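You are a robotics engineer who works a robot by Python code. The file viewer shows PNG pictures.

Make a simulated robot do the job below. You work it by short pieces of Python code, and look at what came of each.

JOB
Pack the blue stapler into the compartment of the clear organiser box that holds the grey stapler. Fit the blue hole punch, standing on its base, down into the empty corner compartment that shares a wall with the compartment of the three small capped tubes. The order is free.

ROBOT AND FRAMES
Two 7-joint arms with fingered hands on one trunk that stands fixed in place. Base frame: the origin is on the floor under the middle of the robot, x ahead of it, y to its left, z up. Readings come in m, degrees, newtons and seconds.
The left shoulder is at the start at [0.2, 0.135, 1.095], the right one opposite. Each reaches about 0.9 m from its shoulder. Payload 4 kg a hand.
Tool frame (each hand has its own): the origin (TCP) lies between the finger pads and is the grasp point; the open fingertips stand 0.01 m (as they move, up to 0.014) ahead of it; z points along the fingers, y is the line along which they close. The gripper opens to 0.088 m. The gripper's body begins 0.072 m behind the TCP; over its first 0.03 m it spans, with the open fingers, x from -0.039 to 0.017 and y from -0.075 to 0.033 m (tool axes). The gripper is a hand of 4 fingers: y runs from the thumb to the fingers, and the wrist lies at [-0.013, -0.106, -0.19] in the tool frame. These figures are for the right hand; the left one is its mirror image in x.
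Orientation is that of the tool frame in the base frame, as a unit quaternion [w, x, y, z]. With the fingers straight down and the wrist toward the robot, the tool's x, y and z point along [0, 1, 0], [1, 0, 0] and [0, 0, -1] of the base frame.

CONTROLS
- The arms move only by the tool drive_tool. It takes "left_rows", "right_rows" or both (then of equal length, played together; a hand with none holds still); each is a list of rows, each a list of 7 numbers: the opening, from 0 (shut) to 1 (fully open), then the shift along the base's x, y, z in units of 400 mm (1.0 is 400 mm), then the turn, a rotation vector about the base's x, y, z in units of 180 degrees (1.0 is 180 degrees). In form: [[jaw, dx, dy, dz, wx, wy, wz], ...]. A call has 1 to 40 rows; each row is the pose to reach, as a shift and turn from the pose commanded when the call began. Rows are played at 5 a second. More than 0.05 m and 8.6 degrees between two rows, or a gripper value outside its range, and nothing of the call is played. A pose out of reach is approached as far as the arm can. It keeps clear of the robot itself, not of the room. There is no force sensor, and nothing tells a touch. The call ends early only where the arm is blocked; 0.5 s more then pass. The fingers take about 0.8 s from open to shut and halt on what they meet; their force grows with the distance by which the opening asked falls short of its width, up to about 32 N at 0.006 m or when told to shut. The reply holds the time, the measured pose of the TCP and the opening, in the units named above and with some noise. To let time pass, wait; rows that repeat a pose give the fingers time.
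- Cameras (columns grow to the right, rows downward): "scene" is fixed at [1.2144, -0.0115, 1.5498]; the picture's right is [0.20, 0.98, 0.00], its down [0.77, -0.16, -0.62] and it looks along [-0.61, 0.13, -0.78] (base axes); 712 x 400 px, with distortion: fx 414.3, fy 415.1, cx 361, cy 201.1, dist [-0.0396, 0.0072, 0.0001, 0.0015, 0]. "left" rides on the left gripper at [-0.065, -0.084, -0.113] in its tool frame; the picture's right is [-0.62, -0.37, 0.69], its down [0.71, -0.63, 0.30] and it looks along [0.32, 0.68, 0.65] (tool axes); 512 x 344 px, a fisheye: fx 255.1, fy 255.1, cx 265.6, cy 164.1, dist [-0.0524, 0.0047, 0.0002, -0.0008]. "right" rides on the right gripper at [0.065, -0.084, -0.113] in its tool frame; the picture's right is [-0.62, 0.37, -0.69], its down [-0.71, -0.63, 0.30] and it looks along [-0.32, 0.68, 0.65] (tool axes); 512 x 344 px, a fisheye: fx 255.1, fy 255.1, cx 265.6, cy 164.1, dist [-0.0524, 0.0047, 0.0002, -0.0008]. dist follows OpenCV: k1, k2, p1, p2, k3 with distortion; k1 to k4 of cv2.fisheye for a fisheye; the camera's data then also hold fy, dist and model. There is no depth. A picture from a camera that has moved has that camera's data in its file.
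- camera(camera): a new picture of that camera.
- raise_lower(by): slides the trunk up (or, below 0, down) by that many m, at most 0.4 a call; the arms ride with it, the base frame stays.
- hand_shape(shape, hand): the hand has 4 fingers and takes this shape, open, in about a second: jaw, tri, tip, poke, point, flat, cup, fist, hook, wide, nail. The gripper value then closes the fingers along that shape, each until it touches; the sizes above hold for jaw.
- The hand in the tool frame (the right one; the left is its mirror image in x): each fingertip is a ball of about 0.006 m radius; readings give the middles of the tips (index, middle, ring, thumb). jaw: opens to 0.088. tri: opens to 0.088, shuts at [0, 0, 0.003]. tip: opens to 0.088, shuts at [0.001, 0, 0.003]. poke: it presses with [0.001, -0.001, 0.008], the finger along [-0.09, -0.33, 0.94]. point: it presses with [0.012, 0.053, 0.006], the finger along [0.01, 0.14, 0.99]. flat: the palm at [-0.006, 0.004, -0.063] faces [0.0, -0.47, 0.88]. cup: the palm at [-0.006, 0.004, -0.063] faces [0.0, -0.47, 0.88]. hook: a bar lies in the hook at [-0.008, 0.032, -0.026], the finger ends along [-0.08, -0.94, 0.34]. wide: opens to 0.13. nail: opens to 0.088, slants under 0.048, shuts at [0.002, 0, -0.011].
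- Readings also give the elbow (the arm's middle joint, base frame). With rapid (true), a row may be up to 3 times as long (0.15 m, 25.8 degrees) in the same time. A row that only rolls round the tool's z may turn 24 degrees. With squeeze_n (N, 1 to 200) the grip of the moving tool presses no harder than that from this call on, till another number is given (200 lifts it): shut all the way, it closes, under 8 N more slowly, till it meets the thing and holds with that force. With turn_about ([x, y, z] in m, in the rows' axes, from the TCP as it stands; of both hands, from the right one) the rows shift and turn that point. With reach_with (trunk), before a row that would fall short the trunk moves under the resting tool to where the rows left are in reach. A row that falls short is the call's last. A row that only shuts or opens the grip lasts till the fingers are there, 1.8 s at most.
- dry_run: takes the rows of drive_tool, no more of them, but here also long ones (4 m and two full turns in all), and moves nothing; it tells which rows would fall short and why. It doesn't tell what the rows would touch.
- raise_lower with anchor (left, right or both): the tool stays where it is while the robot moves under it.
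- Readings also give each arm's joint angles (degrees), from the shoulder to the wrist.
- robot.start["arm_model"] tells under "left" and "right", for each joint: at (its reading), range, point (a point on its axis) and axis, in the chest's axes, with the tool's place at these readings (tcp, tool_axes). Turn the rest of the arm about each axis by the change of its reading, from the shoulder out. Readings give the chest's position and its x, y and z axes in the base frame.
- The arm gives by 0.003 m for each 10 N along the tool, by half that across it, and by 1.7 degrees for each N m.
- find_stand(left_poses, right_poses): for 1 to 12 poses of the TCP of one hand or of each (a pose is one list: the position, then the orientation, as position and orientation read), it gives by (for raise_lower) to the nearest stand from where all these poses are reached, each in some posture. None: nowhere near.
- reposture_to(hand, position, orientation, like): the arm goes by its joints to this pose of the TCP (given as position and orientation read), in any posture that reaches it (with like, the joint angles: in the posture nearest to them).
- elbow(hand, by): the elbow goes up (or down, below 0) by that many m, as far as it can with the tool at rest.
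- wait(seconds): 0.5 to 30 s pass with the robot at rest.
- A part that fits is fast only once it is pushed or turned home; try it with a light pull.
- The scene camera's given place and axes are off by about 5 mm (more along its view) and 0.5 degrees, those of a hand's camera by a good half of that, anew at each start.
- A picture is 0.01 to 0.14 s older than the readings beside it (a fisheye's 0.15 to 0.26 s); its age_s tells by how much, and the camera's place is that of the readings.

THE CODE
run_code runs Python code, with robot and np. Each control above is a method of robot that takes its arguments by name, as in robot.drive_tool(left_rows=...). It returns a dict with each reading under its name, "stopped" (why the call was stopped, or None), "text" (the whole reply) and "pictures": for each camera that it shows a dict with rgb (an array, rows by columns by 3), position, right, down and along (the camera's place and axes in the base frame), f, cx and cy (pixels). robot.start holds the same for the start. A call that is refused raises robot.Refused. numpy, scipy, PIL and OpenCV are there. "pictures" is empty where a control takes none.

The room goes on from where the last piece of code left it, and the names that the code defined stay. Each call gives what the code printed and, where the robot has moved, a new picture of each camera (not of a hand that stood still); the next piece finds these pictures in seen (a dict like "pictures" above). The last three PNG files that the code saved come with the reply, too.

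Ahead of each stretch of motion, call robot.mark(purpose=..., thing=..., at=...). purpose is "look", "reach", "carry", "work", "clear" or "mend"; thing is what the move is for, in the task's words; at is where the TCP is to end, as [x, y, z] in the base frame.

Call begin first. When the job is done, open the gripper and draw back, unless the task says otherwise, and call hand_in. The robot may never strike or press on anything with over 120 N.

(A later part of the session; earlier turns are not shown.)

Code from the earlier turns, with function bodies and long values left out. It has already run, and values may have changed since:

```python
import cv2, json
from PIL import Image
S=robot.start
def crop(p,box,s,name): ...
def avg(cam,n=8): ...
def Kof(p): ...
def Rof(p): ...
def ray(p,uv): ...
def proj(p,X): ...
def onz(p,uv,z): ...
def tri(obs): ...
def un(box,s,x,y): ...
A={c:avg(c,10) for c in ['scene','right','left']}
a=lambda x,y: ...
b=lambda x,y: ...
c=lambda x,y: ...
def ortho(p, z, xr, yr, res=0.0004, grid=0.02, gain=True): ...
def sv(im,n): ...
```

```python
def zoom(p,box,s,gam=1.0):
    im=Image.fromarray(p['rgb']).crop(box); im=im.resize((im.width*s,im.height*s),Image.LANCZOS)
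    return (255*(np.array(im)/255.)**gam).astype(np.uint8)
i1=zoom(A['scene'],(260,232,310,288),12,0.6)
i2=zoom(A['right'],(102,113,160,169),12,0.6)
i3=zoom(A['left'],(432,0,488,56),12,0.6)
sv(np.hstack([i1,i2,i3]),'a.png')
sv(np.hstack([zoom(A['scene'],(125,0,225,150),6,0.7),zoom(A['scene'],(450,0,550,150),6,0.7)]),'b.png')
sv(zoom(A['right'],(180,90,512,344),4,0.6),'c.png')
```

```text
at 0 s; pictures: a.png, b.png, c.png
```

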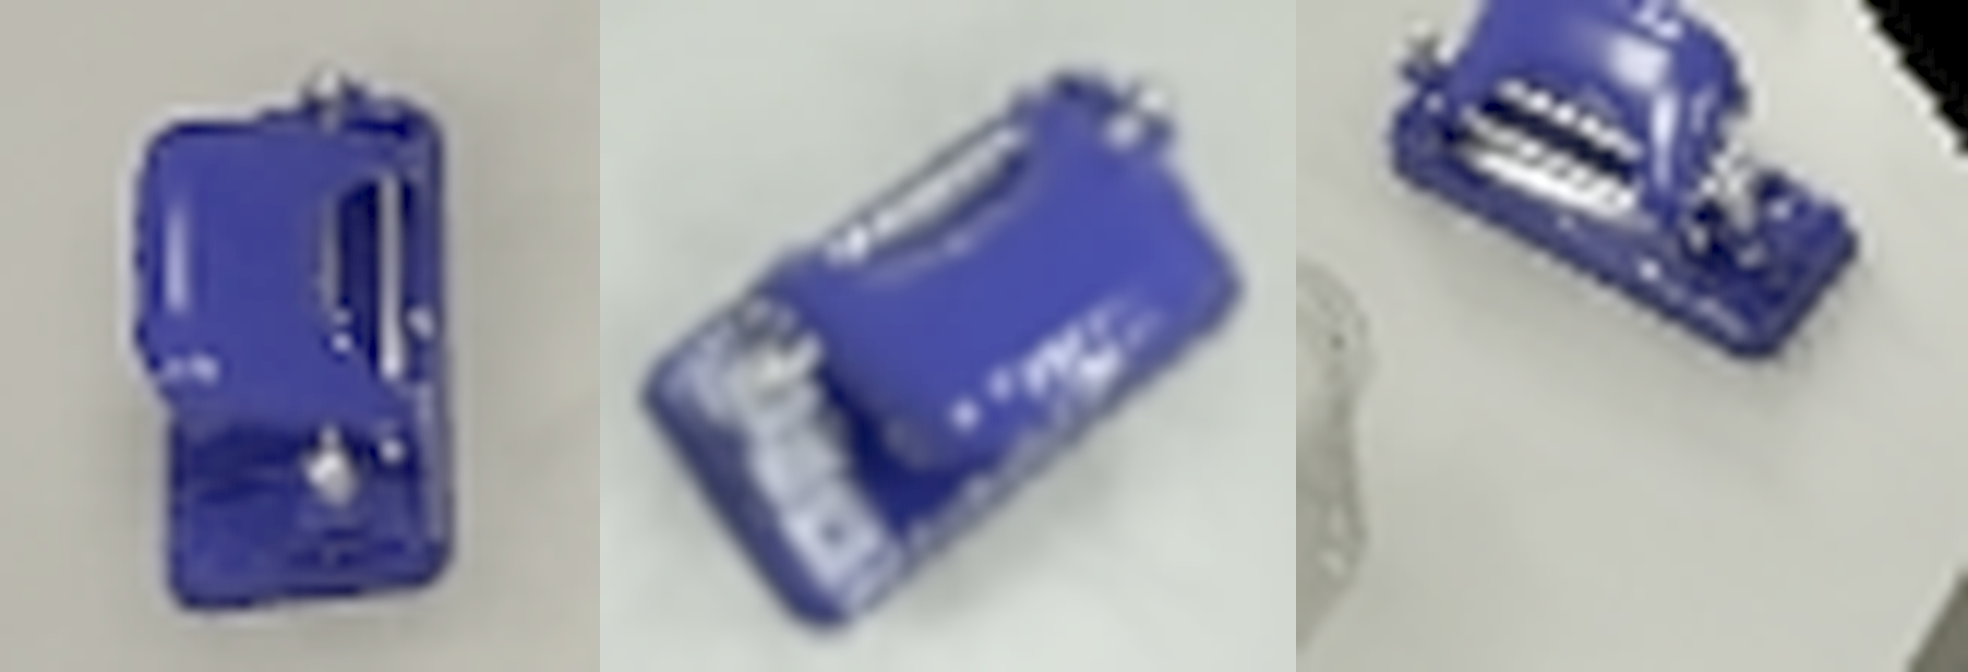

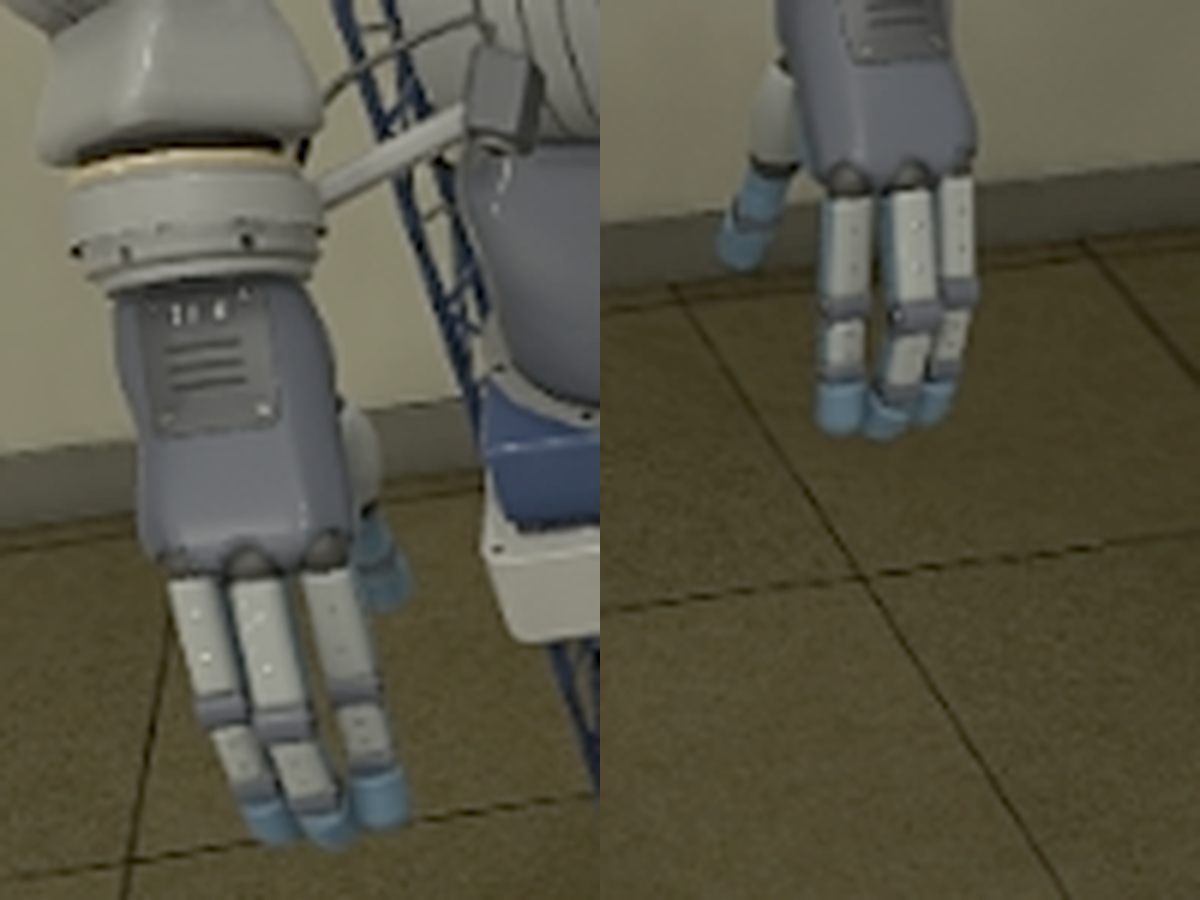

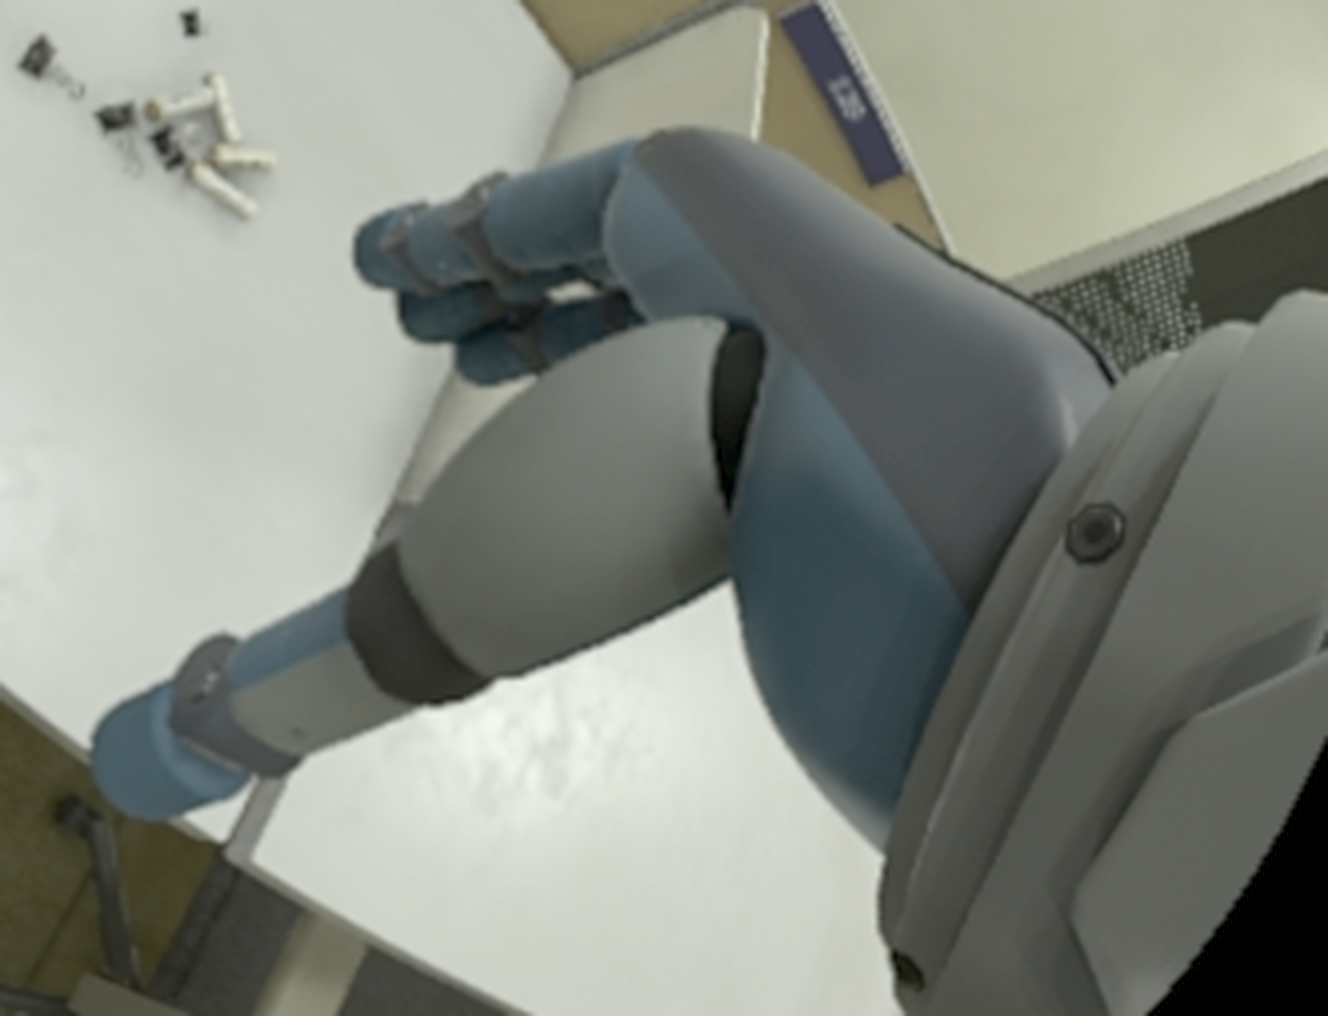

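```python
from scipy.spatial.transform import Rotation as Ro, Slerp
a=lambda x,y:(A['scene'],un((260,232),12,x,y))
b=lambda x,y:(A['right'],un((102,113),12,x-600,y))
c=lambda x,y:(A['left'],un((432,0),12,x-1296,y))
print('far pin',tri([a(328,470),b(1148,110),c(1420,60)]))
print('near pin',tri([a(328,92),b(775,335),c(1738,195)]))
print('far pin',tri([b(1148,110),c(1420,60)]))
print('near pin',tri([b(775,335),c(1738,195)]))
print('near base +y corner',tri([b(645,395),c(1755,355)]))
print('near base -y corner',tri([b(830,625),c(1855,240)]))
print('lever near tip',tri([a(165,135),b(920,455),c(1725,45)]))
print('lever far tip',tri([a(155,370),b(1235,295)]))
def Rq(q): return Ro.from_quat([q[1],q[2],q[3],q[0]])
def qof(R):
    q=R.as_quat(); return [q[3],q[0],q[1],q[2]]
R0=Ro.from_matrix(np.array([[0,1,0],[1,0,0],[0,0,-1.]]).T)
def Rt(yaw,pitch=0,roll=0):
    # yaw about base z; pitch about tool x; roll about tool y
    return Ro.from_euler('z',yaw,degrees=True)*R0*Ro.from_euler('x',pitch,degrees=True)*Ro.from_euler('y',roll,degrees=True)
def pose(p,R): return list(map(float,p))+list(map(float,qof(R)))
for nm,kw in [('R0 punch',dict(right_poses=[pose([0.735,-0.085,0.785],Rt(-3)),pose([0.90,0.078,0.785],Rt(0)),pose([0.90,0.078,0.86],Rt(0))])),
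              ('R90 punch',dict(right_poses=[pose([0.735,-0.085,0.77],Rt(87)),pose([0.90,0.078,0.77],Rt(90)),pose([0.90,0.078,0.86],Rt(90))])),
              ('L stapler -90',dict(left_poses=[pose([0.672,0.213,0.775],Rt(-13)),pose([0.79,0.287,0.775],Rt(-90)),pose([0.79,0.287,0.86],Rt(-90))])),
              ('L stapler +90',dict(left_poses=[pose([0.672,0.213,0.775],Rt(-13)),pose([0.79,0.287,0.775],Rt(90)),pose([0.79,0.287,0.86],Rt(90))]))]:
    try: print(nm,robot.find_stand(**kw)['text'])
    except Exception as e: print(nm,e)
```

```text
far pin (array([ 0.7724, -0.0766,  0.781 ]), [array([0.6, 1.5]), array([-1.7, -0.4]), array([ 0.6, -1.4])])
near pin (array([ 0.6946, -0.0685,  0.7854]), [array([0.6, 0.5]), array([-1.3,  1.4]), array([-0.8, -1.2])])
far pin (array([ 0.7785, -0.0785,  0.7734]), [array([-0.3,  0.3]), array([-0.3, -0.2])])
near pin (array([ 0.696 , -0.0683,  0.7833]), [array([-1. ,  1.4]), array([-1.1, -0.8])])
near base +y corner (array([ 0.6898, -0.0557,  0.7518]), [array([-0.1,  0.1]), array([-0.1, -0.1])])
near base -y corner (array([ 0.687 , -0.1022,  0.7506]), [array([-0.5,  0.8]), array([-0.6, -0.4])])
lever near tip (array([ 0.7024, -0.0973,  0.7943]), [array([ 0.6, -0.1]), array([ 1.5, -0.9]), array([1.1, 0.6])])
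lever far tip (array([ 0.7533, -0.1077,  0.7977]), [array([-2. ,  0.6]), array([-1.7, -1.4])])
R0 punch by: -0.1
R90 punch by: None
L stapler -90 by: None
L stapler +90 by: -0.1
at 0 s; pictures: scene
```

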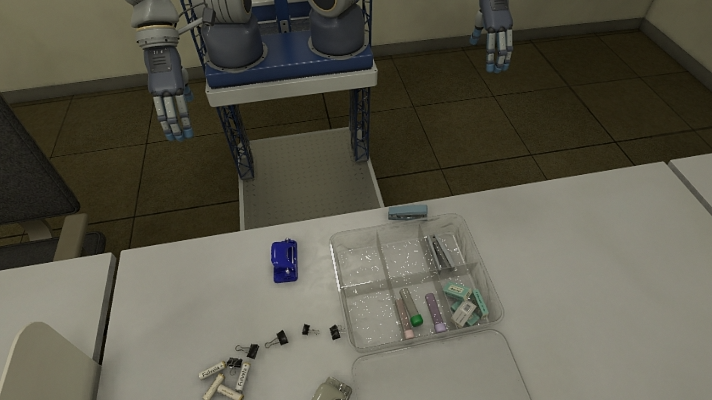

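```python
from scipy.optimize import least_squares
AM=S['arm_model']
def fk(h,q,chest):
    m=AM[h]; T=np.eye(4); pts=[]
    for i in range(7):
        ax=np.array(m['axis'][i]); ax/=np.linalg.norm(ax); p=np.array(m['point'][i])
        pts.append((T@np.r_[p,1])[:3]+chest)
        R=Ro.from_rotvec(ax*np.radians(q[i]-m['at'][i])).as_matrix()
        M=np.eye(4); M[:3,:3]=R; M[:3,3]=p-R@p; T=T@M
    p=(T@np.r_[m['tcp'],1])[:3]+chest
    R=T[:3,:3]@np.array(m['tool_axes']).T
    return p,Ro.from_matrix(R),np.array(pts)
def ik(h,p,R,chest,q0=None,w=0.0002):
    m=AM[h]; lo,hi=np.array(m['range']).T; q0=np.array(m['at'] if q0 is None else q0,float)
    def f(q):
        pp,RR,_=fk(h,q,chest); return np.r_[(pp-p)*10,(RR*R.inv()).as_rotvec(),w*np.radians(q-q0)*10]
    r=least_squares(f,np.clip(q0,lo+1,hi-1),bounds=(lo,hi))
    return r.x,np.linalg.norm(r.fun[:3])/10,np.degrees(np.linalg.norm(r.fun[3:6]))
ch=np.array([0.2004,0.0006,1.0932])
for dz in [0,-0.1,-0.15]:
  for roll in [0,10,15,20,30]:
    R=Rt(-85,0,roll)
    q,e,ea=ik('left',np.array([0.79,0.282,0.78]),R,ch+[0,0,dz])
    print(dz,roll,np.round(R.as_matrix()[:,2],2),np.round(q),round(e,4),round(ea,1),np.round(fk('left',q,ch+[0,0,dz])[2][3],3))
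for dz in [0,-0.1,-0.15]:
  for yaw,pit,roll in [(0,0,0),(0,-10,0),(90,0,-20),(90,0,-30),(90,0,-40)]:
    R=Rt(yaw,pit,roll)
    q,e,ea=ik('right',np.array([0.90,0.078,0.785]),R,ch+[0,0,dz])
    print(dz,yaw,pit,roll,np.round(R.as_matrix()[:,2],2),np.round(q),round(e,4),round(ea,1),np.round(fk('right',q,ch+[0,0,dz])[2][3],3))
```

```text
0 0 [ 0.  0. -1.] [  24.   80.    3.   44.   33.   72. -124.] 0.0 0.0 [0.529 0.282 1.12 ]
0 10 [ 0.17  0.02 -0.98] [  29.   74.   10.   60.   34.   57. -136.] 0.0 0.0 [0.515 0.301 1.159]
0 15 [ 0.26  0.02 -0.97] [  31.   72.   13.   65.   36.   51. -142.] 0.0 0.0 [0.506 0.312 1.171]
0 20 [ 0.34  0.03 -0.94] [  34.   71.   17.   71.   37.   45. -149.] 0.0 0.0 [0.496 0.326 1.178]
0 30 [ 0.5   0.04 -0.87] [  42.   71.   27.   79.   39.   34. -162.] 0.0 0.0 [0.47  0.361 1.178]
-0.1 0 [ 0.  0. -1.] [  25.   68.    5.   51.   32.   76. -120.] 0.0 0.0 [0.516 0.28  1.092]
-0.1 10 [ 0.17  0.02 -0.98] [  29.   63.   10.   64.   33.   62. -131.] 0.0 0.0 [0.497 0.293 1.128]
-0.1 15 [ 0.26  0.02 -0.97] [  31.   60.   13.   70.   35.   56. -136.] 0.0 0.0 [0.486 0.301 1.14 ]
-0.1 20 [ 0.34  0.03 -0.94] [  34.   59.   16.   75.   37.   51. -143.] 0.0 0.0 [0.476 0.311 1.149]
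-0.1 30 [ 0.5   0.04 -0.87] [  41.   58.   25.   84.   41.   40. -157.] 0.0 0.0 [0.452 0.338 1.155]
-0.15 0 [ 0.  0. -1.] [  25.   64.    5.   51.   31.   80. -117.] 0.0 0.0 [0.509 0.276 1.069]
-0.15 10 [ 0.17  0.02 -0.98] [  29.   58.   10.   64.   33.   66. -128.] 0.0 0.0 [0.486 0.287 1.105]
-0.15 15 [ 0.26  0.02 -0.97] [  31.   56.   12.   70.   35.   60. -133.] 0.0 0.0 [0.475 0.293 1.118]
-0.15 20 [ 0.34  0.03 -0.94] [  34.   54.   15.   75.   37.   54. -139.] 0.0 0.0 [0.464 0.301 1.127]
-0.15 30 [ 0.5   0.04 -0.87] [  40.   52.   23.   84.   42.   44. -153.] 0.0 0.0 [0.442 0.322 1.137]
0 0 0 0 [ 0.  0. -1.] [  -5.   79.   32.   54.   98.  -32. -111.] 0.0 0.0 [ 0.556 -0.083  1.132]
0 0 -10 0 [ 0.17  0.   -0.98] [-18.  73.   3.  65.  77. -16. -66.] 0.0 0.0 [ 0.536 -0.023  1.164]
0 90 0 -20 [ 0.34 -0.   -0.94] [  -4.   84.   17.   37.   29.   42. -113.] 0.0 0.0 [ 0.559 -0.097  1.095]
0 90 0 -30 [ 0.5  -0.   -0.87] [   4.   81.   32.   53.   20.   23. -122.] 0.0 0.0 [ 0.561 -0.138  1.118]
0 90 0 -40 [ 0.64 -0.   -0.77] [-17.  76. -13.  63. -75. -37.   5.] 0.0 0.0 [ 0.544 -0.038  1.148]
-0.1 0 0 0 [ 0.  0. -1.] [  -2.   69.   37.   59.  104.  -38. -118.] 0.0 0.0 [ 0.545 -0.099  1.095]
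-0.1 0 -10 0 [ 0.17  0.   -0.98] [-11.  62.  16.  70.  89. -23. -87.] 0.0 0.0 [ 0.526 -0.062  1.131]
-0.1 90 0 -20 [ 0.34 -0.   -0.94] [  -3.   72.   17.   45.   28.   45. -108.] 0.0 0.0 [ 0.552 -0.103  1.071]
-0.1 90 0 -30 [ 0.5  -0.   -0.87] [   3.   69.   29.   60.   22.   27. -116.] 0.0 0.0 [ 0.547 -0.137  1.094]
-0.1 90 0 -40 [ 0.64 -0.   -0.77] [  12.   71.   44.   70.    4.   11. -115.] 0.0 0.0 [ 0.546 -0.181  1.086]
-0.15 0 0 0 [ 0.  0. -1.] [  -1.   65.   40.   59.  107.  -42. -122.] 0.0 0.0 [ 0.538 -0.104  1.069]
-0.15 0 -10 0 [ 0.17  0.   -0.98] [ -7.  58.  23.  71.  95. -28. -97.] 0.0 0.0 [ 0.519 -0.08   1.105]
-0.15 90 0 -20 [ 0.34 -0.   -0.94] [  -4.   68.   15.   45.   27.   48. -105.] 0.0 0.0 [ 0.544 -0.101  1.049]
-0.15 90 0 -30 [ 0.5  -0.   -0.87] [   2.   63.   26.   60.   23.   31. -114.] 0.0 0.0 [ 0.536 -0.132  1.076]
-0.15 90 0 -40 [ 0.64 -0.   -0.77] [  11.   65.   41.   71.    9.   14. -115.] 0.0 0.0 [ 0.535 -0.174  1.074]
at 0 s; pictures: none, as the robot has not moved
```

```python
last=S
def cur(h,r=None):
    r=r or last
    return np.array(r[h+'_position']),Rq(r[h+'_orientation'])
def row(j,p,R,p0,R0_):
    return [float(j)]+list(map(float,(np.array(p)-p0)/0.4))+list(map(float,(R*R0_.inv()).as_rotvec()/np.pi))
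def dry(h,ps):
    p0,Rc=cur(h)
    r=robot.dry_run(**{h+'_rows':[row(1,p,R,p0,Rc) for p,R in ps]}); print(r['text'])
for roll in [0,10,15]:
    dry('left',[([0.672,0.213,0.86],Rt(-13,0,roll)),([0.672,0.213,0.778],Rt(-13,0,roll)),([0.672,0.213,0.86],Rt(-13,0,roll)),([0.79,0.282,0.86],Rt(-85,0,roll)),([0.79,0.282,0.78],Rt(-85,0,roll))])
for pit in [0,-10]:
    dry('right',[([0.735,-0.085,0.86],Rt(-3,pit)),([0.735,-0.085,0.78],Rt(-3,pit)),([0.735,-0.085,0.87],Rt(-3,pit)),([0.90,0.078,0.87],Rt(0,pit)),([0.90,0.078,0.785],Rt(0,pit))])
```

```text
every row is in reach
left fingertips at the last pose, as now bent (base frame): [[0.788, 0.233, 0.778], [0.802, 0.233, 0.777], [0.816, 0.234, 0.78], [0.785, 0.332, 0.779]]
every row is in reach
left fingertips at the last pose, as now bent (base frame): [[0.789, 0.233, 0.777], [0.803, 0.233, 0.779], [0.816, 0.234, 0.784], [0.785, 0.332, 0.779]]
every row is in reach
left fingertips at the last pose, as now bent (base frame): [[0.789, 0.233, 0.777], [0.803, 0.233, 0.78], [0.816, 0.234, 0.786], [0.785, 0.332, 0.779]]
every row is in reach
right fingertips at the last pose, as now bent (base frame): [[0.948, 0.083, 0.785], [0.949, 0.069, 0.784], [0.949, 0.055, 0.787], [0.849, 0.078, 0.786]]
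every row is in reach
right fingertips at the last pose, as now bent (base frame): [[0.948, 0.083, 0.794], [0.949, 0.069, 0.793], [0.948, 0.055, 0.796], [0.85, 0.078, 0.777]]
at 0 s; pictures: scene
```

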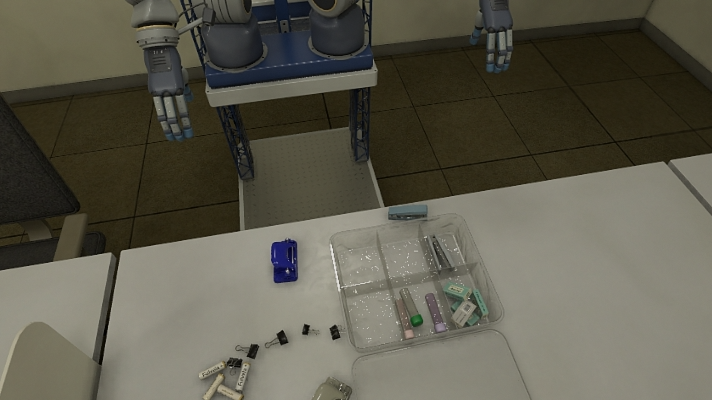

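```python
def totool(X,h,r=None):
    p,R=cur(h,r); return R.inv().apply(np.array(X)-p)
def tobase(x,h,r=None):
    p,R=cur(h,r); return R.apply(np.array(x))+p
for h in ['right','left']:
    T=tobase(S[h+'_fingertips'],h)
    print(h,proj(A[h],T),proj(A['scene'],T))
a=lambda x,y:(A['scene'],un((125,0),6,x,y))
b=lambda x,y:(A['right'],un((180,90),4,x,y))
for nm,o in [('tip',[a(382,800),b(385,252)]),('dip',[a(372,762),b(410,245)]),('pip',[a(355,690),b(480,228)]),('mcp',[a(322,555),b(670,190)]),('thumb',[a(385,588),b(145,765)])]:
    X,e=tri(o); print(nm,totool(X,'right'),e)
def onplane_tool(p,uv,h,xt,r=None):
    o=totool(p['position'],h,r); d=cur(h,r)[1].inv().apply(ray(p,uv)); return o+d*(xt-o[0])/d[0]
for nm,uv,xt in [('tip',(385,252),.005),('dip',(410,245),.006),('pip',(480,228),.008),('mcp',(670,190),.01),('th tip',(145,765),0),('th ip',(235,705),0),('th mcp',(420,625),0),('th base',(740,420),0)]:
    print(nm,onplane_tool(A['right'],b(*uv)[1],'right',xt))
def draw(p,pts,box,s,gam=0.7,lines=(),rad=3):
    im=np.ascontiguousarray(zoom(p,box,s,gam))
    f=lambda X:(np.atleast_2d(proj(p,X))-box[:2]+.5)*s-.5
    if len(pts):
        for u in f(pts): cv2.circle(im,tuple(int(round(v)) for v in u),rad,(255,0,0),-1)
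    for L in lines:
        L=np.array(L,float); Q=np.vstack([np.linspace(L[i],L[i+1],12) for i in range(len(L)-1)])
        cv2.polylines(im,[np.round(f(Q)).astype(np.int32)],False,(255,0,0),1,cv2.LINE_AA)
    return im
sv(draw(A['right'],tobase(S['right_fingertips'],'right'),(180,90,400,320),4),'a.png')
sv(draw(A['left'],tobase(S['left_fingertips'],'left'),(130,90,350,320),4),'b.png')
sv(np.hstack([draw(A['scene'],tobase(S['right_fingertips'],'right'),(145,75,205,150),10),draw(A['scene'],tobase(S['left_fingertips'],'left'),(462,10,522,85),10)]),'c.png')
```

```text
right [[272.2722 158.6401]
 [282.2272 170.3689]
 [296.3913 183.277 ]
 [212.263  281.7735]] [[188.2572 135.5378]
 [180.6827 137.898 ]
 [171.173  137.5839]
 [188.4631  99.5746]]
left [[254.794  155.2737]
 [244.2499 167.6755]
 [229.0607 179.5499]
 [313.6072 279.3541]] [[490.0707  69.1216]
 [496.5198  69.0441]
 [504.3097  67.0461]
 [473.9439  41.617 ]]
tip [ 0.007   0.0491 -0.0038] [array([0.3, 0.1]), array([0.6, 0.4])]
dip [ 0.0077  0.0443 -0.0134] [array([0.7, 0.2]), array([1.4, 1. ])]
pip [ 0.0088  0.0365 -0.0324] [array([0.8, 0.2]), array([1.8, 1.1])]
mcp [ 0.0098  0.0232 -0.0679] [array([0.3, 0.1]), array([0.8, 0.4])]
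thumb [ 0.0014 -0.0499 -0.0034] [array([-0.2, -0.1]), array([-0.7, -0.5])]
tip [0.005  0.0548 0.0011]
dip [ 0.006   0.0506 -0.0079]
pip [ 0.008   0.0407 -0.0289]
mcp [ 0.01    0.0236 -0.0675]
th tip [ 0.     -0.0493 -0.0018]
th ip [ 0.     -0.0395 -0.0141]
th mcp [ 0.     -0.0296 -0.04  ]
th base [ 0.     -0.0099 -0.0755]
at 0 s; pictures: a.png, b.png, c.png
```

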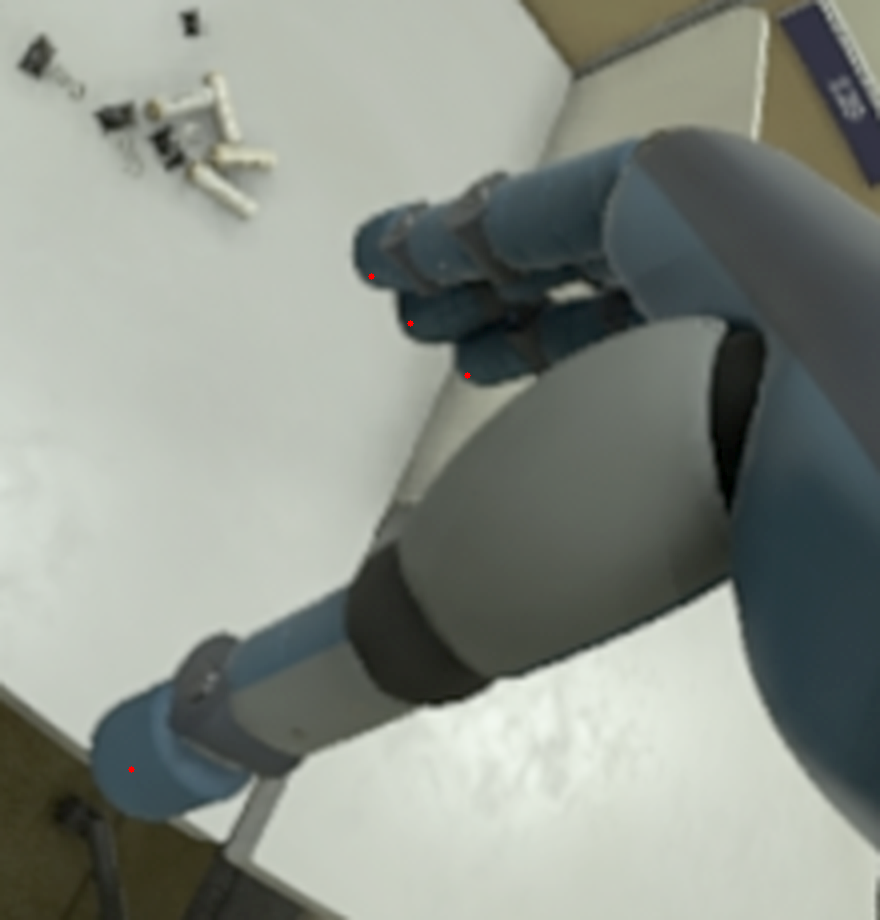

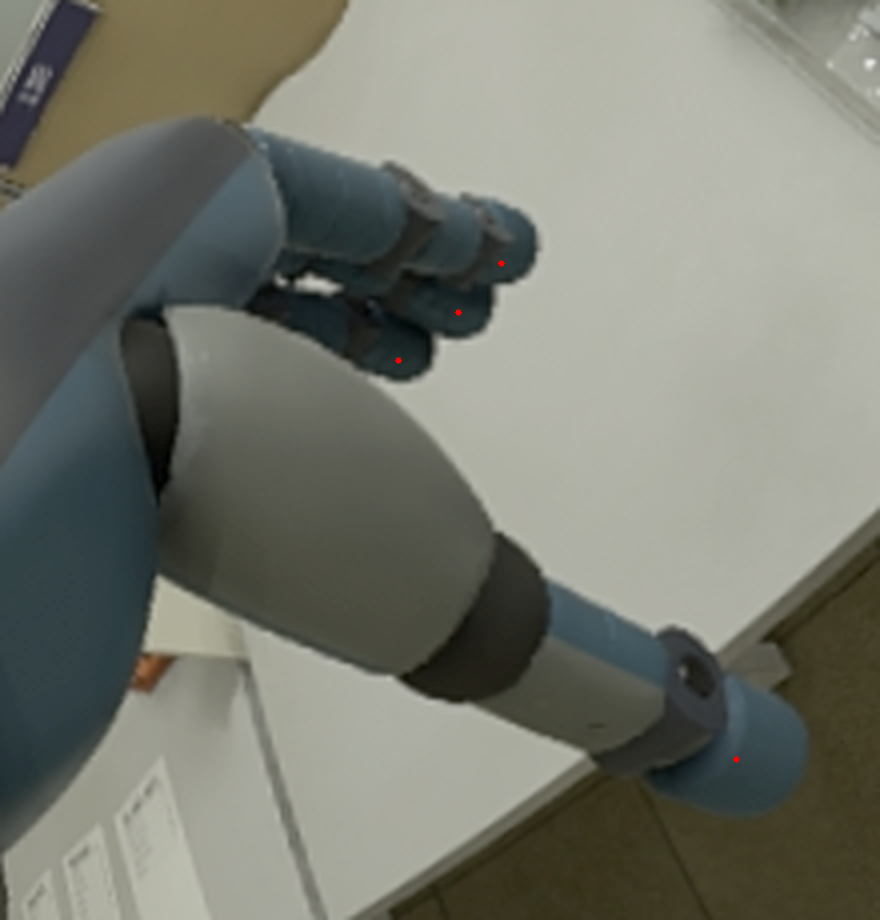

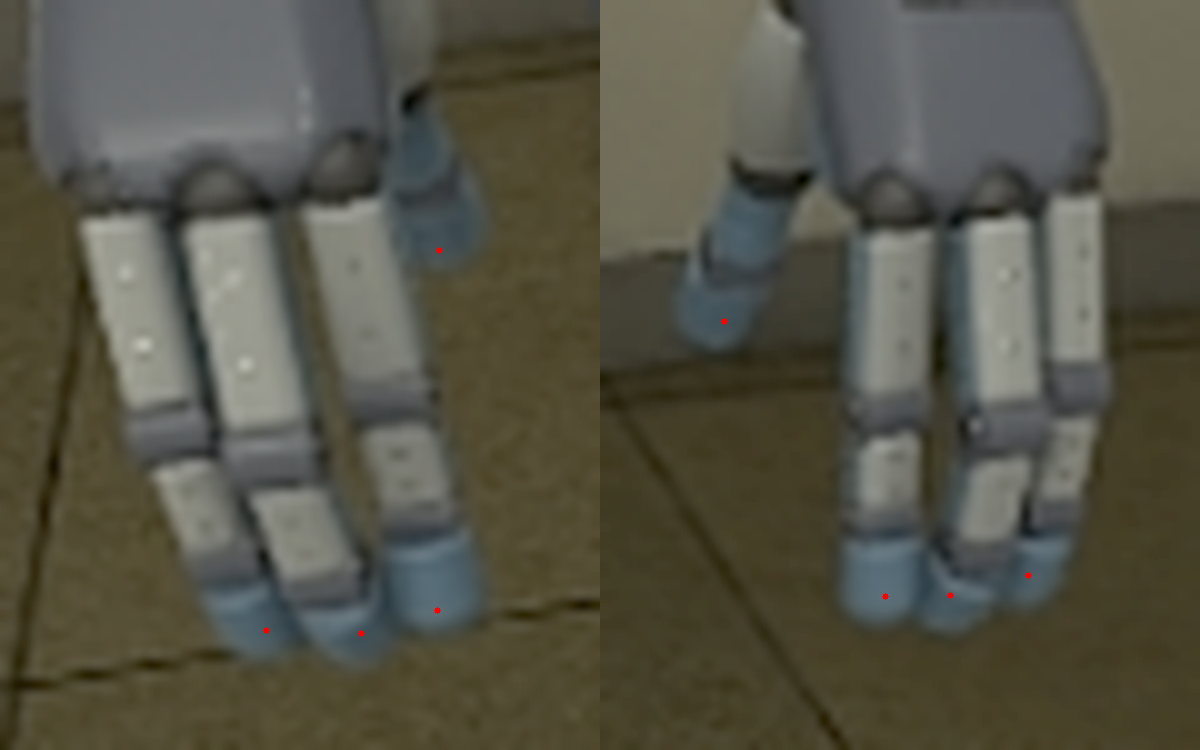

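```python
from scipy.interpolate import PchipInterpolator, CubicSpline
CMD={h:[np.array(S[h+'_position']),R0,1.0] for h in ['left','right']}
def path(h,wps,n,ease=True):
    # wps: list of (p,R,jaw); smooth path through them in n rows
    p0,Rc,j0=CMD[h]
    P=np.array([p0]+[w[0] for w in wps],float); V=np.array([np.zeros(3)]+[(w[1]*Rc.inv()).as_rotvec() for w in wps]); J=np.array([j0]+[w[2] for w in wps],float)
    d=np.linalg.norm(np.diff(P,axis=0),axis=1)+0.1*np.linalg.norm(np.diff(V,axis=0),axis=1)+1e-4
    s=np.r_[0,np.cumsum(d)]/d.sum()
    t=np.arange(1,n+1)/n
    if ease: t=0.75*(0.5-0.5*np.cos(np.pi*t))+0.25*t
    f=PchipInterpolator(s,np.c_[P,V,J]); Y=f(t)
    return [(y[:3],Ro.from_rotvec(y[3:6])*Rc,float(np.clip(y[6],0,1))) for y in Y]
def play(h,ps,**kw):
    global last
    p0,Rc,j0=CMD[h]
    rows=[row(j,p,R,p0,Rc) for p,R,j in ps]
    r=robot.drive_tool(**{h+'_rows':rows},**kw); last=r
    CMD[h]=[np.array(ps[-1][0],float),ps[-1][1],ps[-1][2]]
    p,R=cur(h)
    print('stopped',r['stopped'],'t',r['clock'],'pos',p,'err',p-CMD[h][0],'ang',np.degrees((R*CMD[h][1].inv()).as_rotvec()).round(2),'w',r[h+'_width'])
    print(' tips',r[h+'_fingertips'],'q',r[h+'_joint angles'],'chest',r['chest position'])
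    return r
def go(h,wps,n,ease=True,**kw): return play(h,path(h,wps,n,ease),**kw)
RL=Rt(-13,-8,8)
print(RL.as_matrix())
pre=np.array([0.662,0.213,0.85])
robot.mark(purpose='reach',thing='blue stapler',at=[0.672,0.213,0.778])
r=go('left',[(pre,RL,0.45)],11)
B={c:avg(c,6) for c in ['scene','left']}; rB=r
sv(zoom(B['left'],(130,0,512,344),3,0.8),'a.png')
sv(zoom(B['scene'],(330,90,500,290),5,0.8),'b.png')
```

```text
[[ 0.2039  0.9649  0.1656]
 [ 0.9692 -0.2228  0.1046]
 [ 0.1378  0.1392 -0.9806]]
stopped None t 3.3 pos [0.6604 0.2138 0.8502] err [-0.0016  0.0008  0.0002] ang [ 0.14  0.22 -0.02] w 0.0391
 tips [[-0.0053, 0.0251, 0.0028], [0.0086, 0.0249, 0.002], [0.0238, 0.0255, -0.0003], [-0.0004, -0.0259, 0.0022]] q [-2.2, 44.4, -20.8, 131.3, 148.4, 45.9, -169.3] chest [0.2006, 0.0004, 1.0933]
at 3 s; pictures: scene, left, a.png, b.png
```

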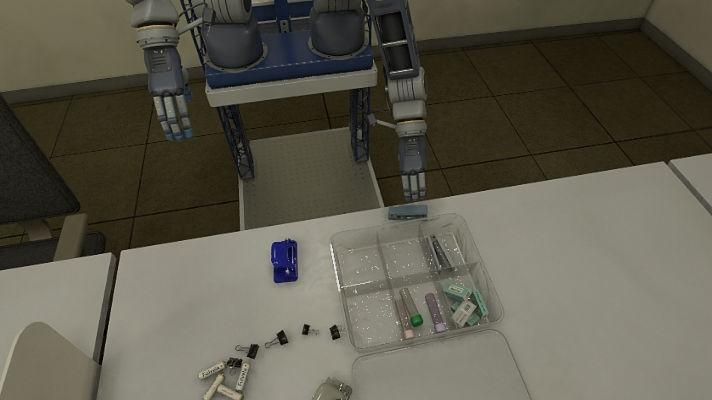

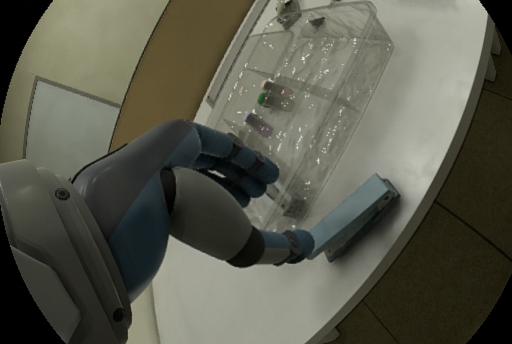

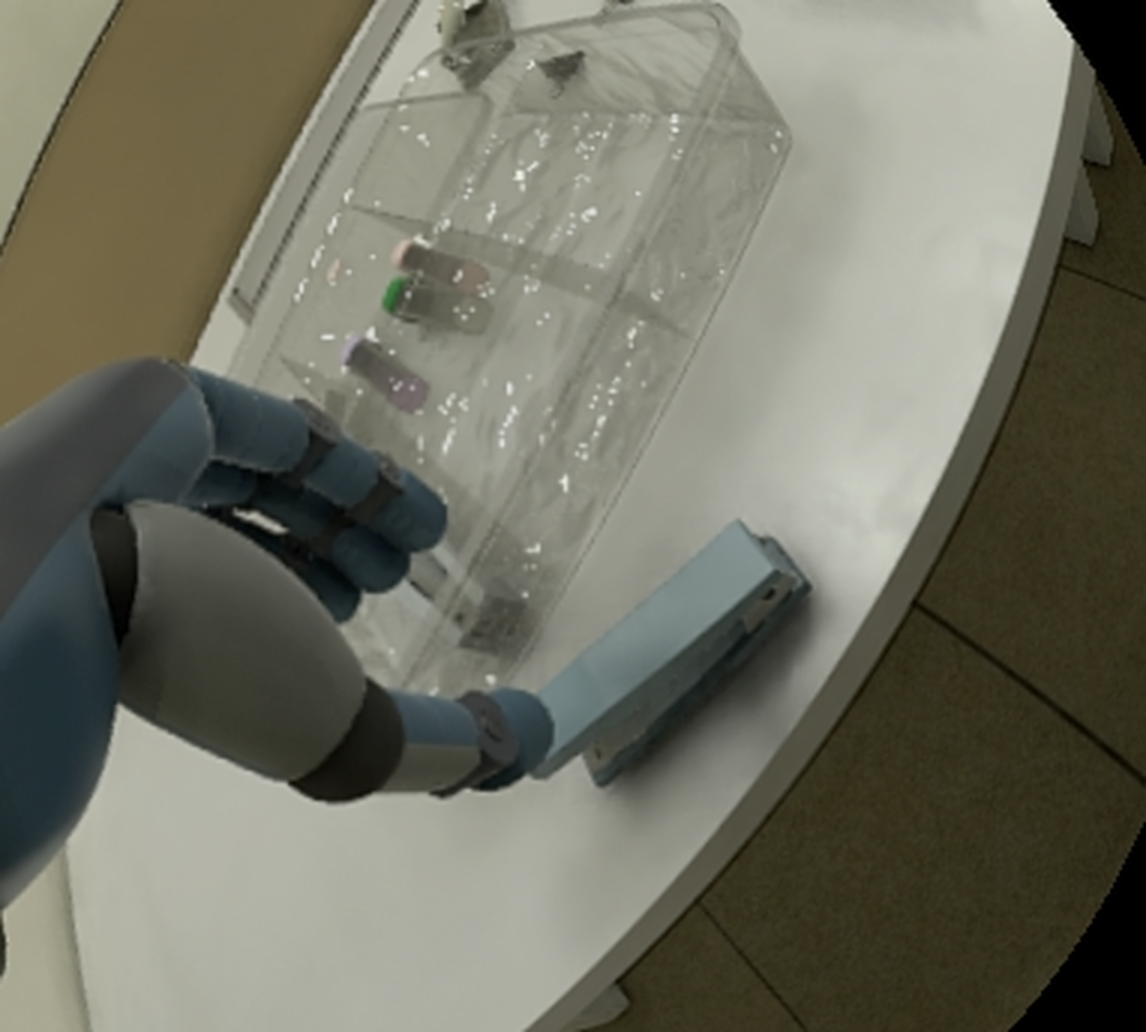

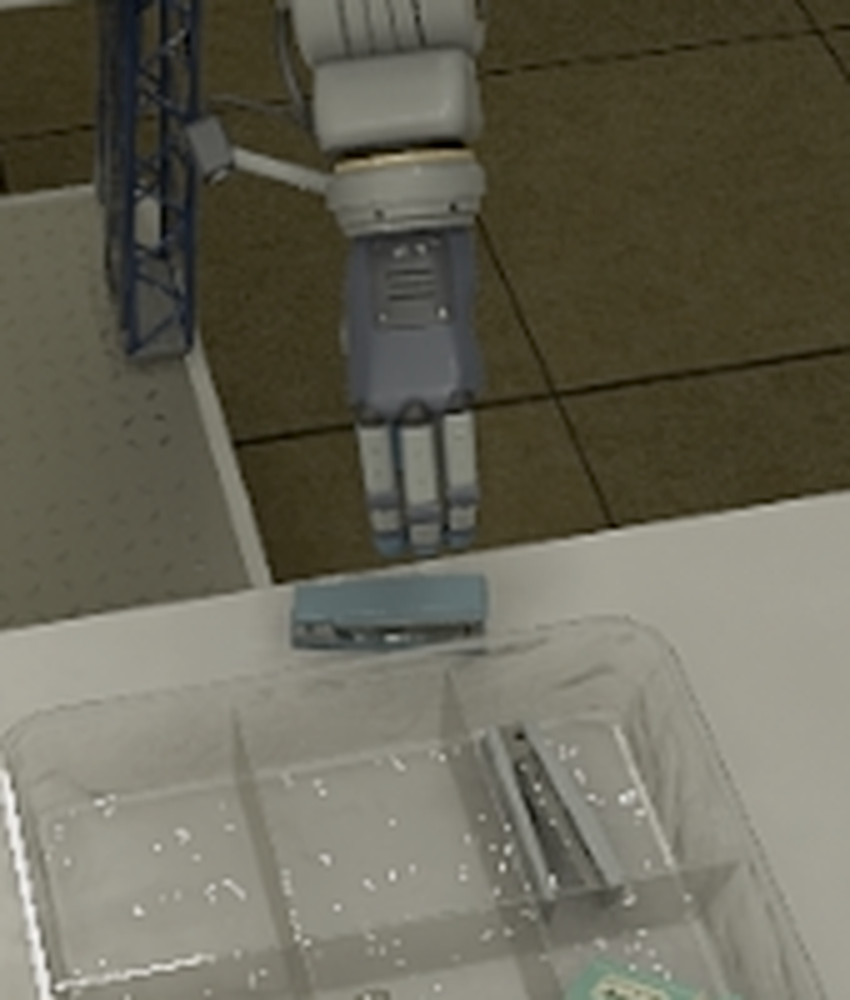

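```python
sv(zoom(B['left'],(295,165,410,270),9,0.7),'a.png')
sv(np.hstack([zoom(A['left'],(385,88,442,140),14,0.7),zoom(A['right'],(15,25,50,77),14,0.7)]),'b.png')
sv(zoom(A['scene'],(382,198,468,280),13,0.8),'c.png')
```

```text
at 3 s; pictures: a.png, b.png, c.png
```

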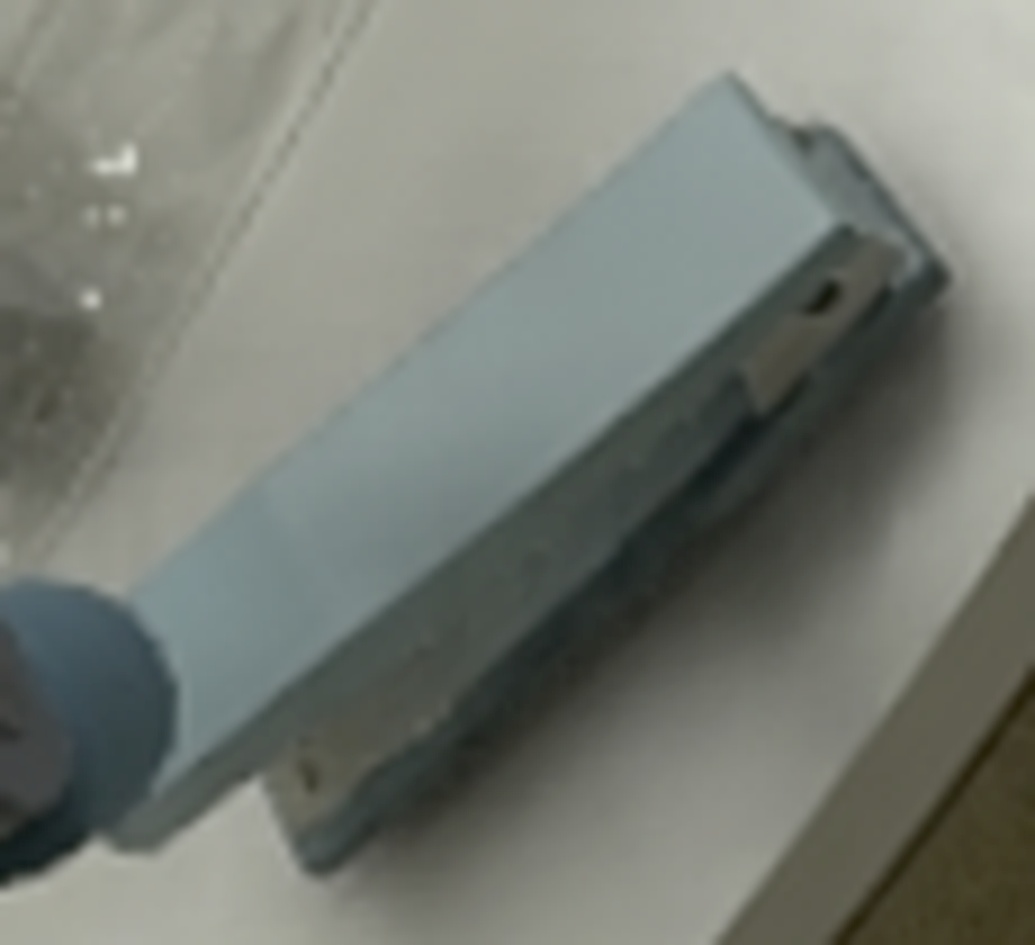

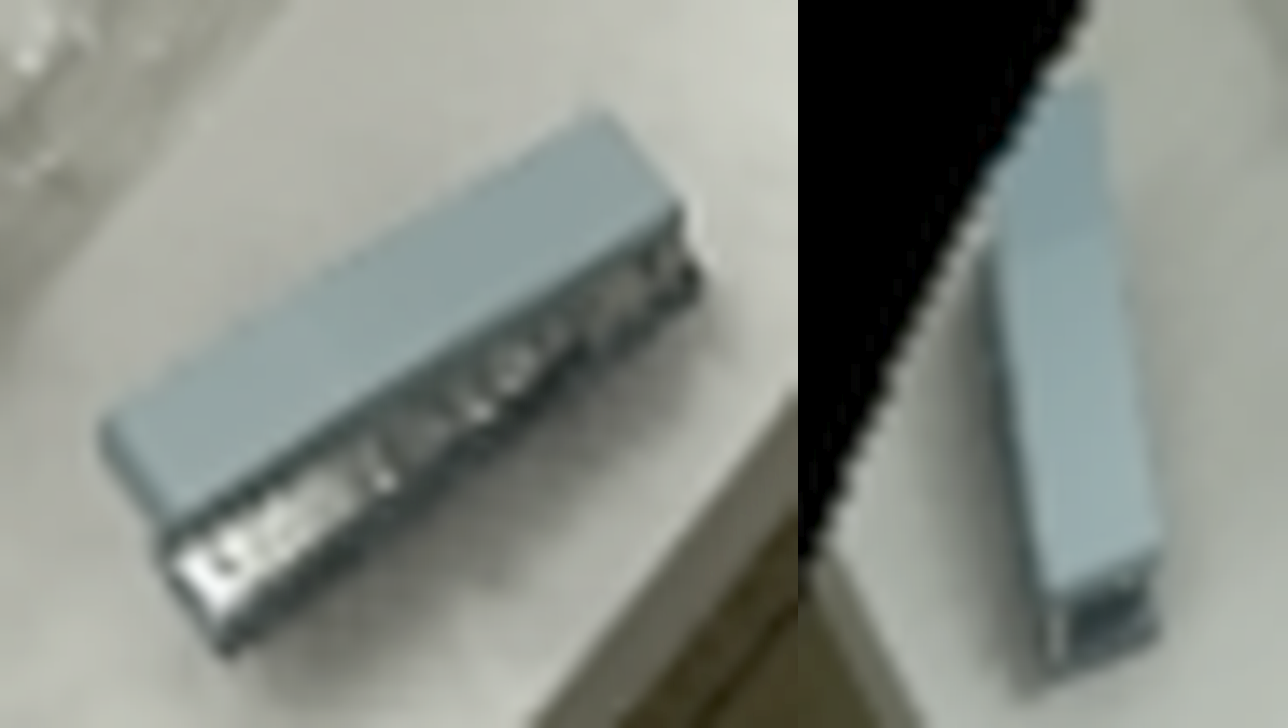

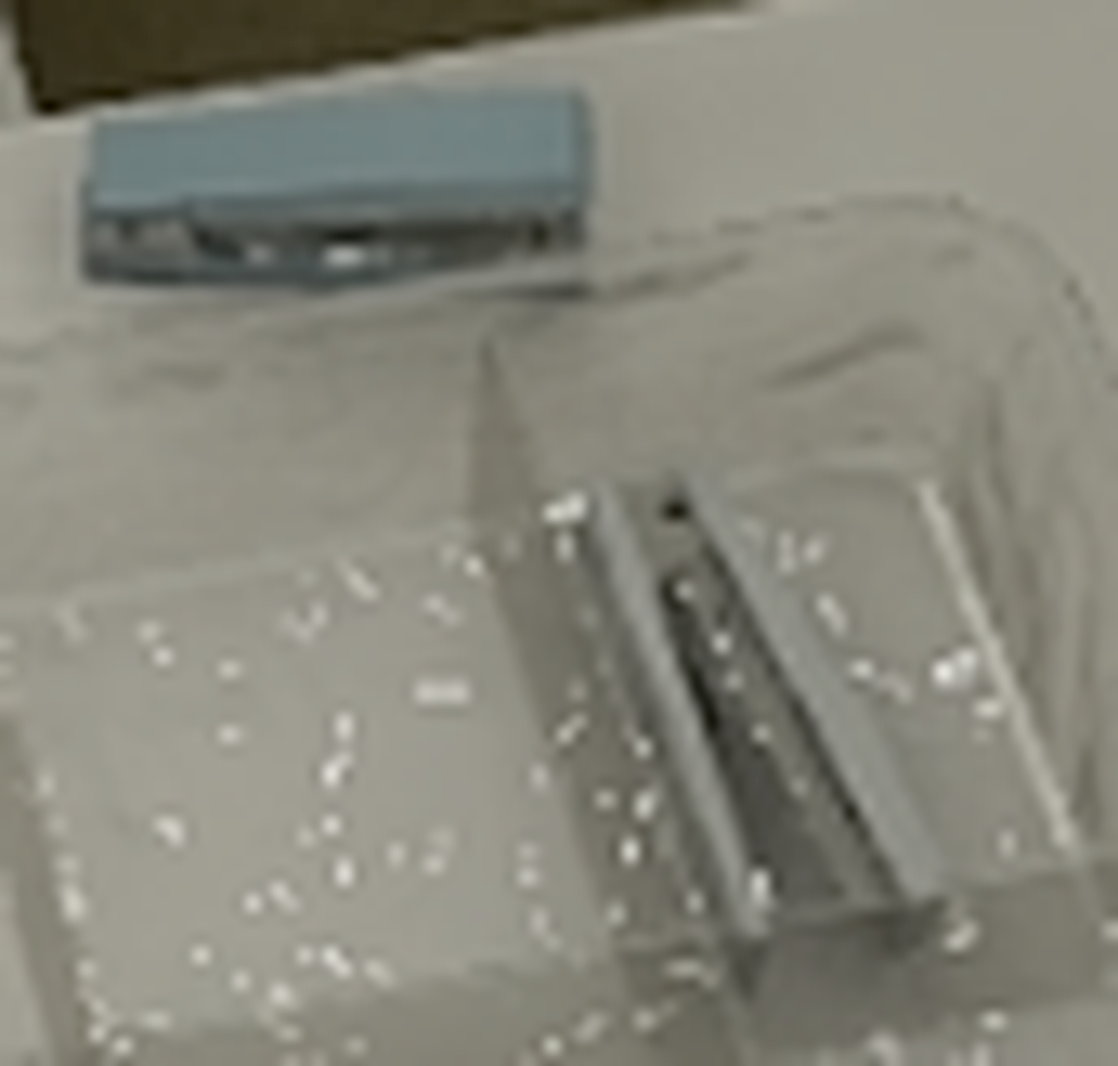

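```python
def ob(p,cam,box,s,dx=0): return lambda x,y:(p,cam,un(box,s,x-dx,y))
lB=ob(B['left'],'left',(295,165),9); lA=ob(A['left'],'left',(385,88),14); rA=ob(A['right'],'right',(15,25),14,798); sA=ob(A['scene'],'scene',(382,198),13)
s5=ob(A['scene'],'scene',(255,190),5); r5=ob(A['right'],'right',(10,0),5); l5=ob(A['left'],'left',(260,0),5); l3=ob(B['left'],'left',(130,0),3)
OBS={
 'st_top_rear_far':[lB(728,72),lA(600,103),rA(1160,540),sA(88,185)],
 'st_top_rear_near':[lB(848,222),lA(682,200),rA(1052,592),sA(95,120)],
 'st_top_front_far':[lA(108,415),rA(1098,75),sA(578,178)],
 'st_top_front_near':[lA(178,525),sA(578,92)],
 'st_bot_rear_near':[lB(950,280),lA(703,292),rA(1045,690)],
 'st_bot_front_near':[lB(322,876),lA(226,660)],
 'st_bot_rear_far':[rA(1160,635),sA(84,280)],
 'green':[s5(808,652),r5(615,106),l5(443,233),l3(398,297)],
 'pink':[s5(770,720),r5(675,126),l5(445,192),l3(407,255)],
 'purple':[s5(926,688),r5(610,50),l5(372,272),l3(354,352)],
 'clip':[s5(400,712),r5(770,352),l5(650,64),l3(562,68)],
 'clip2':[s5(255,698),r5(820,455),l5(726,14)],
 'div1far':[r5(738,86),l5(403,122),l3(350,205)],
 'div2far':[l5(287,250),l3(280,355)],
 'spot':[r5(816,50),l5(281,177),l3(335,270)],
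 'greypin':[sA(676,508),l5(570,521),l3(460,613)],
}
# known points: fingertips (tool frame readings)
KN=[]
ft=lambda h,i,r:tobase(r[h+'_fingertips'][i],h,r)
s10r=ob(A['scene'],'scene',(145,75),10); s10l=ob(A['scene'],'scene',(462,10),10,600)
KN+=[(ft('right',0,S),s10r(438,597),1.0),(ft('left',0,S),s10l(878,594),1.0),(ft('left',3,S),s10l(718,320),1.0)]
def adj(p,cam,x=None):
    x=CAL[cam] if x is None else x
    R=Rof(p); q=dict(p); q['position']=p['position']+R.T@x[:3]
    R2=Ro.from_rotvec(x[3:]).as_matrix()@R; q['right'],q['down'],q['along']=R2; return q
CAL={c:np.zeros(6) for c in ['scene','left','right']}
def bundle(verbose=True):
    names=list(OBS); X0=np.array([tri([(p,uv) for p,c,uv in OBS[n]])[0] for n in names])
    cams=['scene','left','right']; sig={'scene':np.r_[.004,.004,.007,[np.radians(.4)]*3],'left':np.r_[[.002]*3,[np.radians(.25)]*3],'right':np.r_[[.002]*3,[np.radians(.25)]*3]}
    def f(v):
        C={c:v[6*i:6*i+6] for i,c in enumerate(cams)}; X=v[18:].reshape(-1,3); res=[]
        for n,x in zip(names,X):
            for p,c,uv in OBS[n]: res+=list((proj(adj(p,c,C[c]),x)-uv)/0.5)
        for x,(p,c,uv),s in KN: res+=list((proj(adj(p,c,C[c]),x)-uv)/s)
        for c in cams: res+=list(C[c]/sig[c])
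        return np.array(res)
    r=least_squares(f,np.r_[np.zeros(18),X0.ravel()],x_scale=0.003,loss='soft_l1',f_scale=2)
    for i,c in enumerate(cams):
        CAL[c]=r.x[6*i:6*i+6]; print(c,CAL[c][:3]*1000,np.degrees(CAL[c][3:]))
    PT=dict(zip(names,r.x[18:].reshape(-1,3)))
    if verbose:
        for n in names: print(n,PT[n],[tuple(np.round(proj(adj(p,c),PT[n])-uv,1).tolist()) for p,c,uv in OBS[n]])
        for x,(p,c,uv),s in KN: print('kn',proj(adj(p,c),x)-uv)
    return PT
PT=bundle()
```

```text
scene [ 2.54    0.3744 -3.2503] [0.169  0.1097 0.1879]
left [-0.9211  0.4706 -0.5369] [-0.1691 -0.0285  0.0944]
right [ 0.6731  0.6642 -3.7511] [-0.2289  0.0271 -0.0684]
st_top_rear_far [0.6663 0.1681 0.7795] [(-0.1, 0.0), (0.3, -0.2), (-0.5, -0.0), (-0.0, 0.4)]
st_top_rear_near [0.6493 0.1729 0.7767] [(-0.1, -0.1), (-0.1, 0.2), (-0.3, 0.1), (-0.4, 0.1)]
st_top_front_far [0.6887 0.251  0.7907] [(-0.3, -0.1), (-0.2, 0.3), (-0.0, -0.1)]
st_top_front_near [0.6698 0.2564 0.7899] [(-0.2, 0.1), (-0.2, -0.0)]
st_bot_rear_near [0.6496 0.1737 0.7541] [(0.1, 0.1), (0.0, -0.1), (0.2, -0.1)]
st_bot_front_near [0.6705 0.2605 0.756 ] [(0.2, 0.2), (-0.3, -0.4)]
st_bot_rear_far [0.6687 0.1683 0.7558] [(0.1, 0.1), (0.1, -0.1)]
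green [0.9282 0.1613 0.7742] [(0.6, -0.2), (0.5, -0.0), (0.3, -0.2), (0.3, -0.0)]
pink [0.9512 0.1379 0.7718] [(-0.3, 0.3), (-0.4, -0.2), (0.3, -0.0), (-0.2, 0.0)]
purple [0.9512 0.2009 0.7735] [(0.0, -0.1), (0.2, -0.1), (-0.1, 0.1), (0.1, -0.0)]
clip [0.9144 0.0007 0.7585] [(0.5, -0.0), (0.0, 0.2), (-0.3, 0.1), (0.2, -0.4)]
clip2 [ 0.8969 -0.0554  0.7578] [(-0.1, -0.1), (-0.0, 0.2), (-0.4, 0.1)]
div1far [0.9659 0.1256 0.8102] [(0.3, -1.2), (0.5, 0.1), (0.3, 0.0)]
div2far [0.9734 0.2219 0.8062] [(0.0, 0.2), (-0.0, -0.1)]
spot [1.0994 0.1656 0.7562] [(0.1, 0.3), (0.2, -0.2), (-0.2, 0.3)]
greypin [0.751  0.2502 0.7768] [(-0.5, 0.3), (0.0, -0.1), (-0.2, 0.3)]
kn [ 0.2849 -0.3865]
kn [ 0.3389 -0.4883]
kn [ 0.4726 -0.6225]
at 3 s; pictures: none, as the robot has not moved
```

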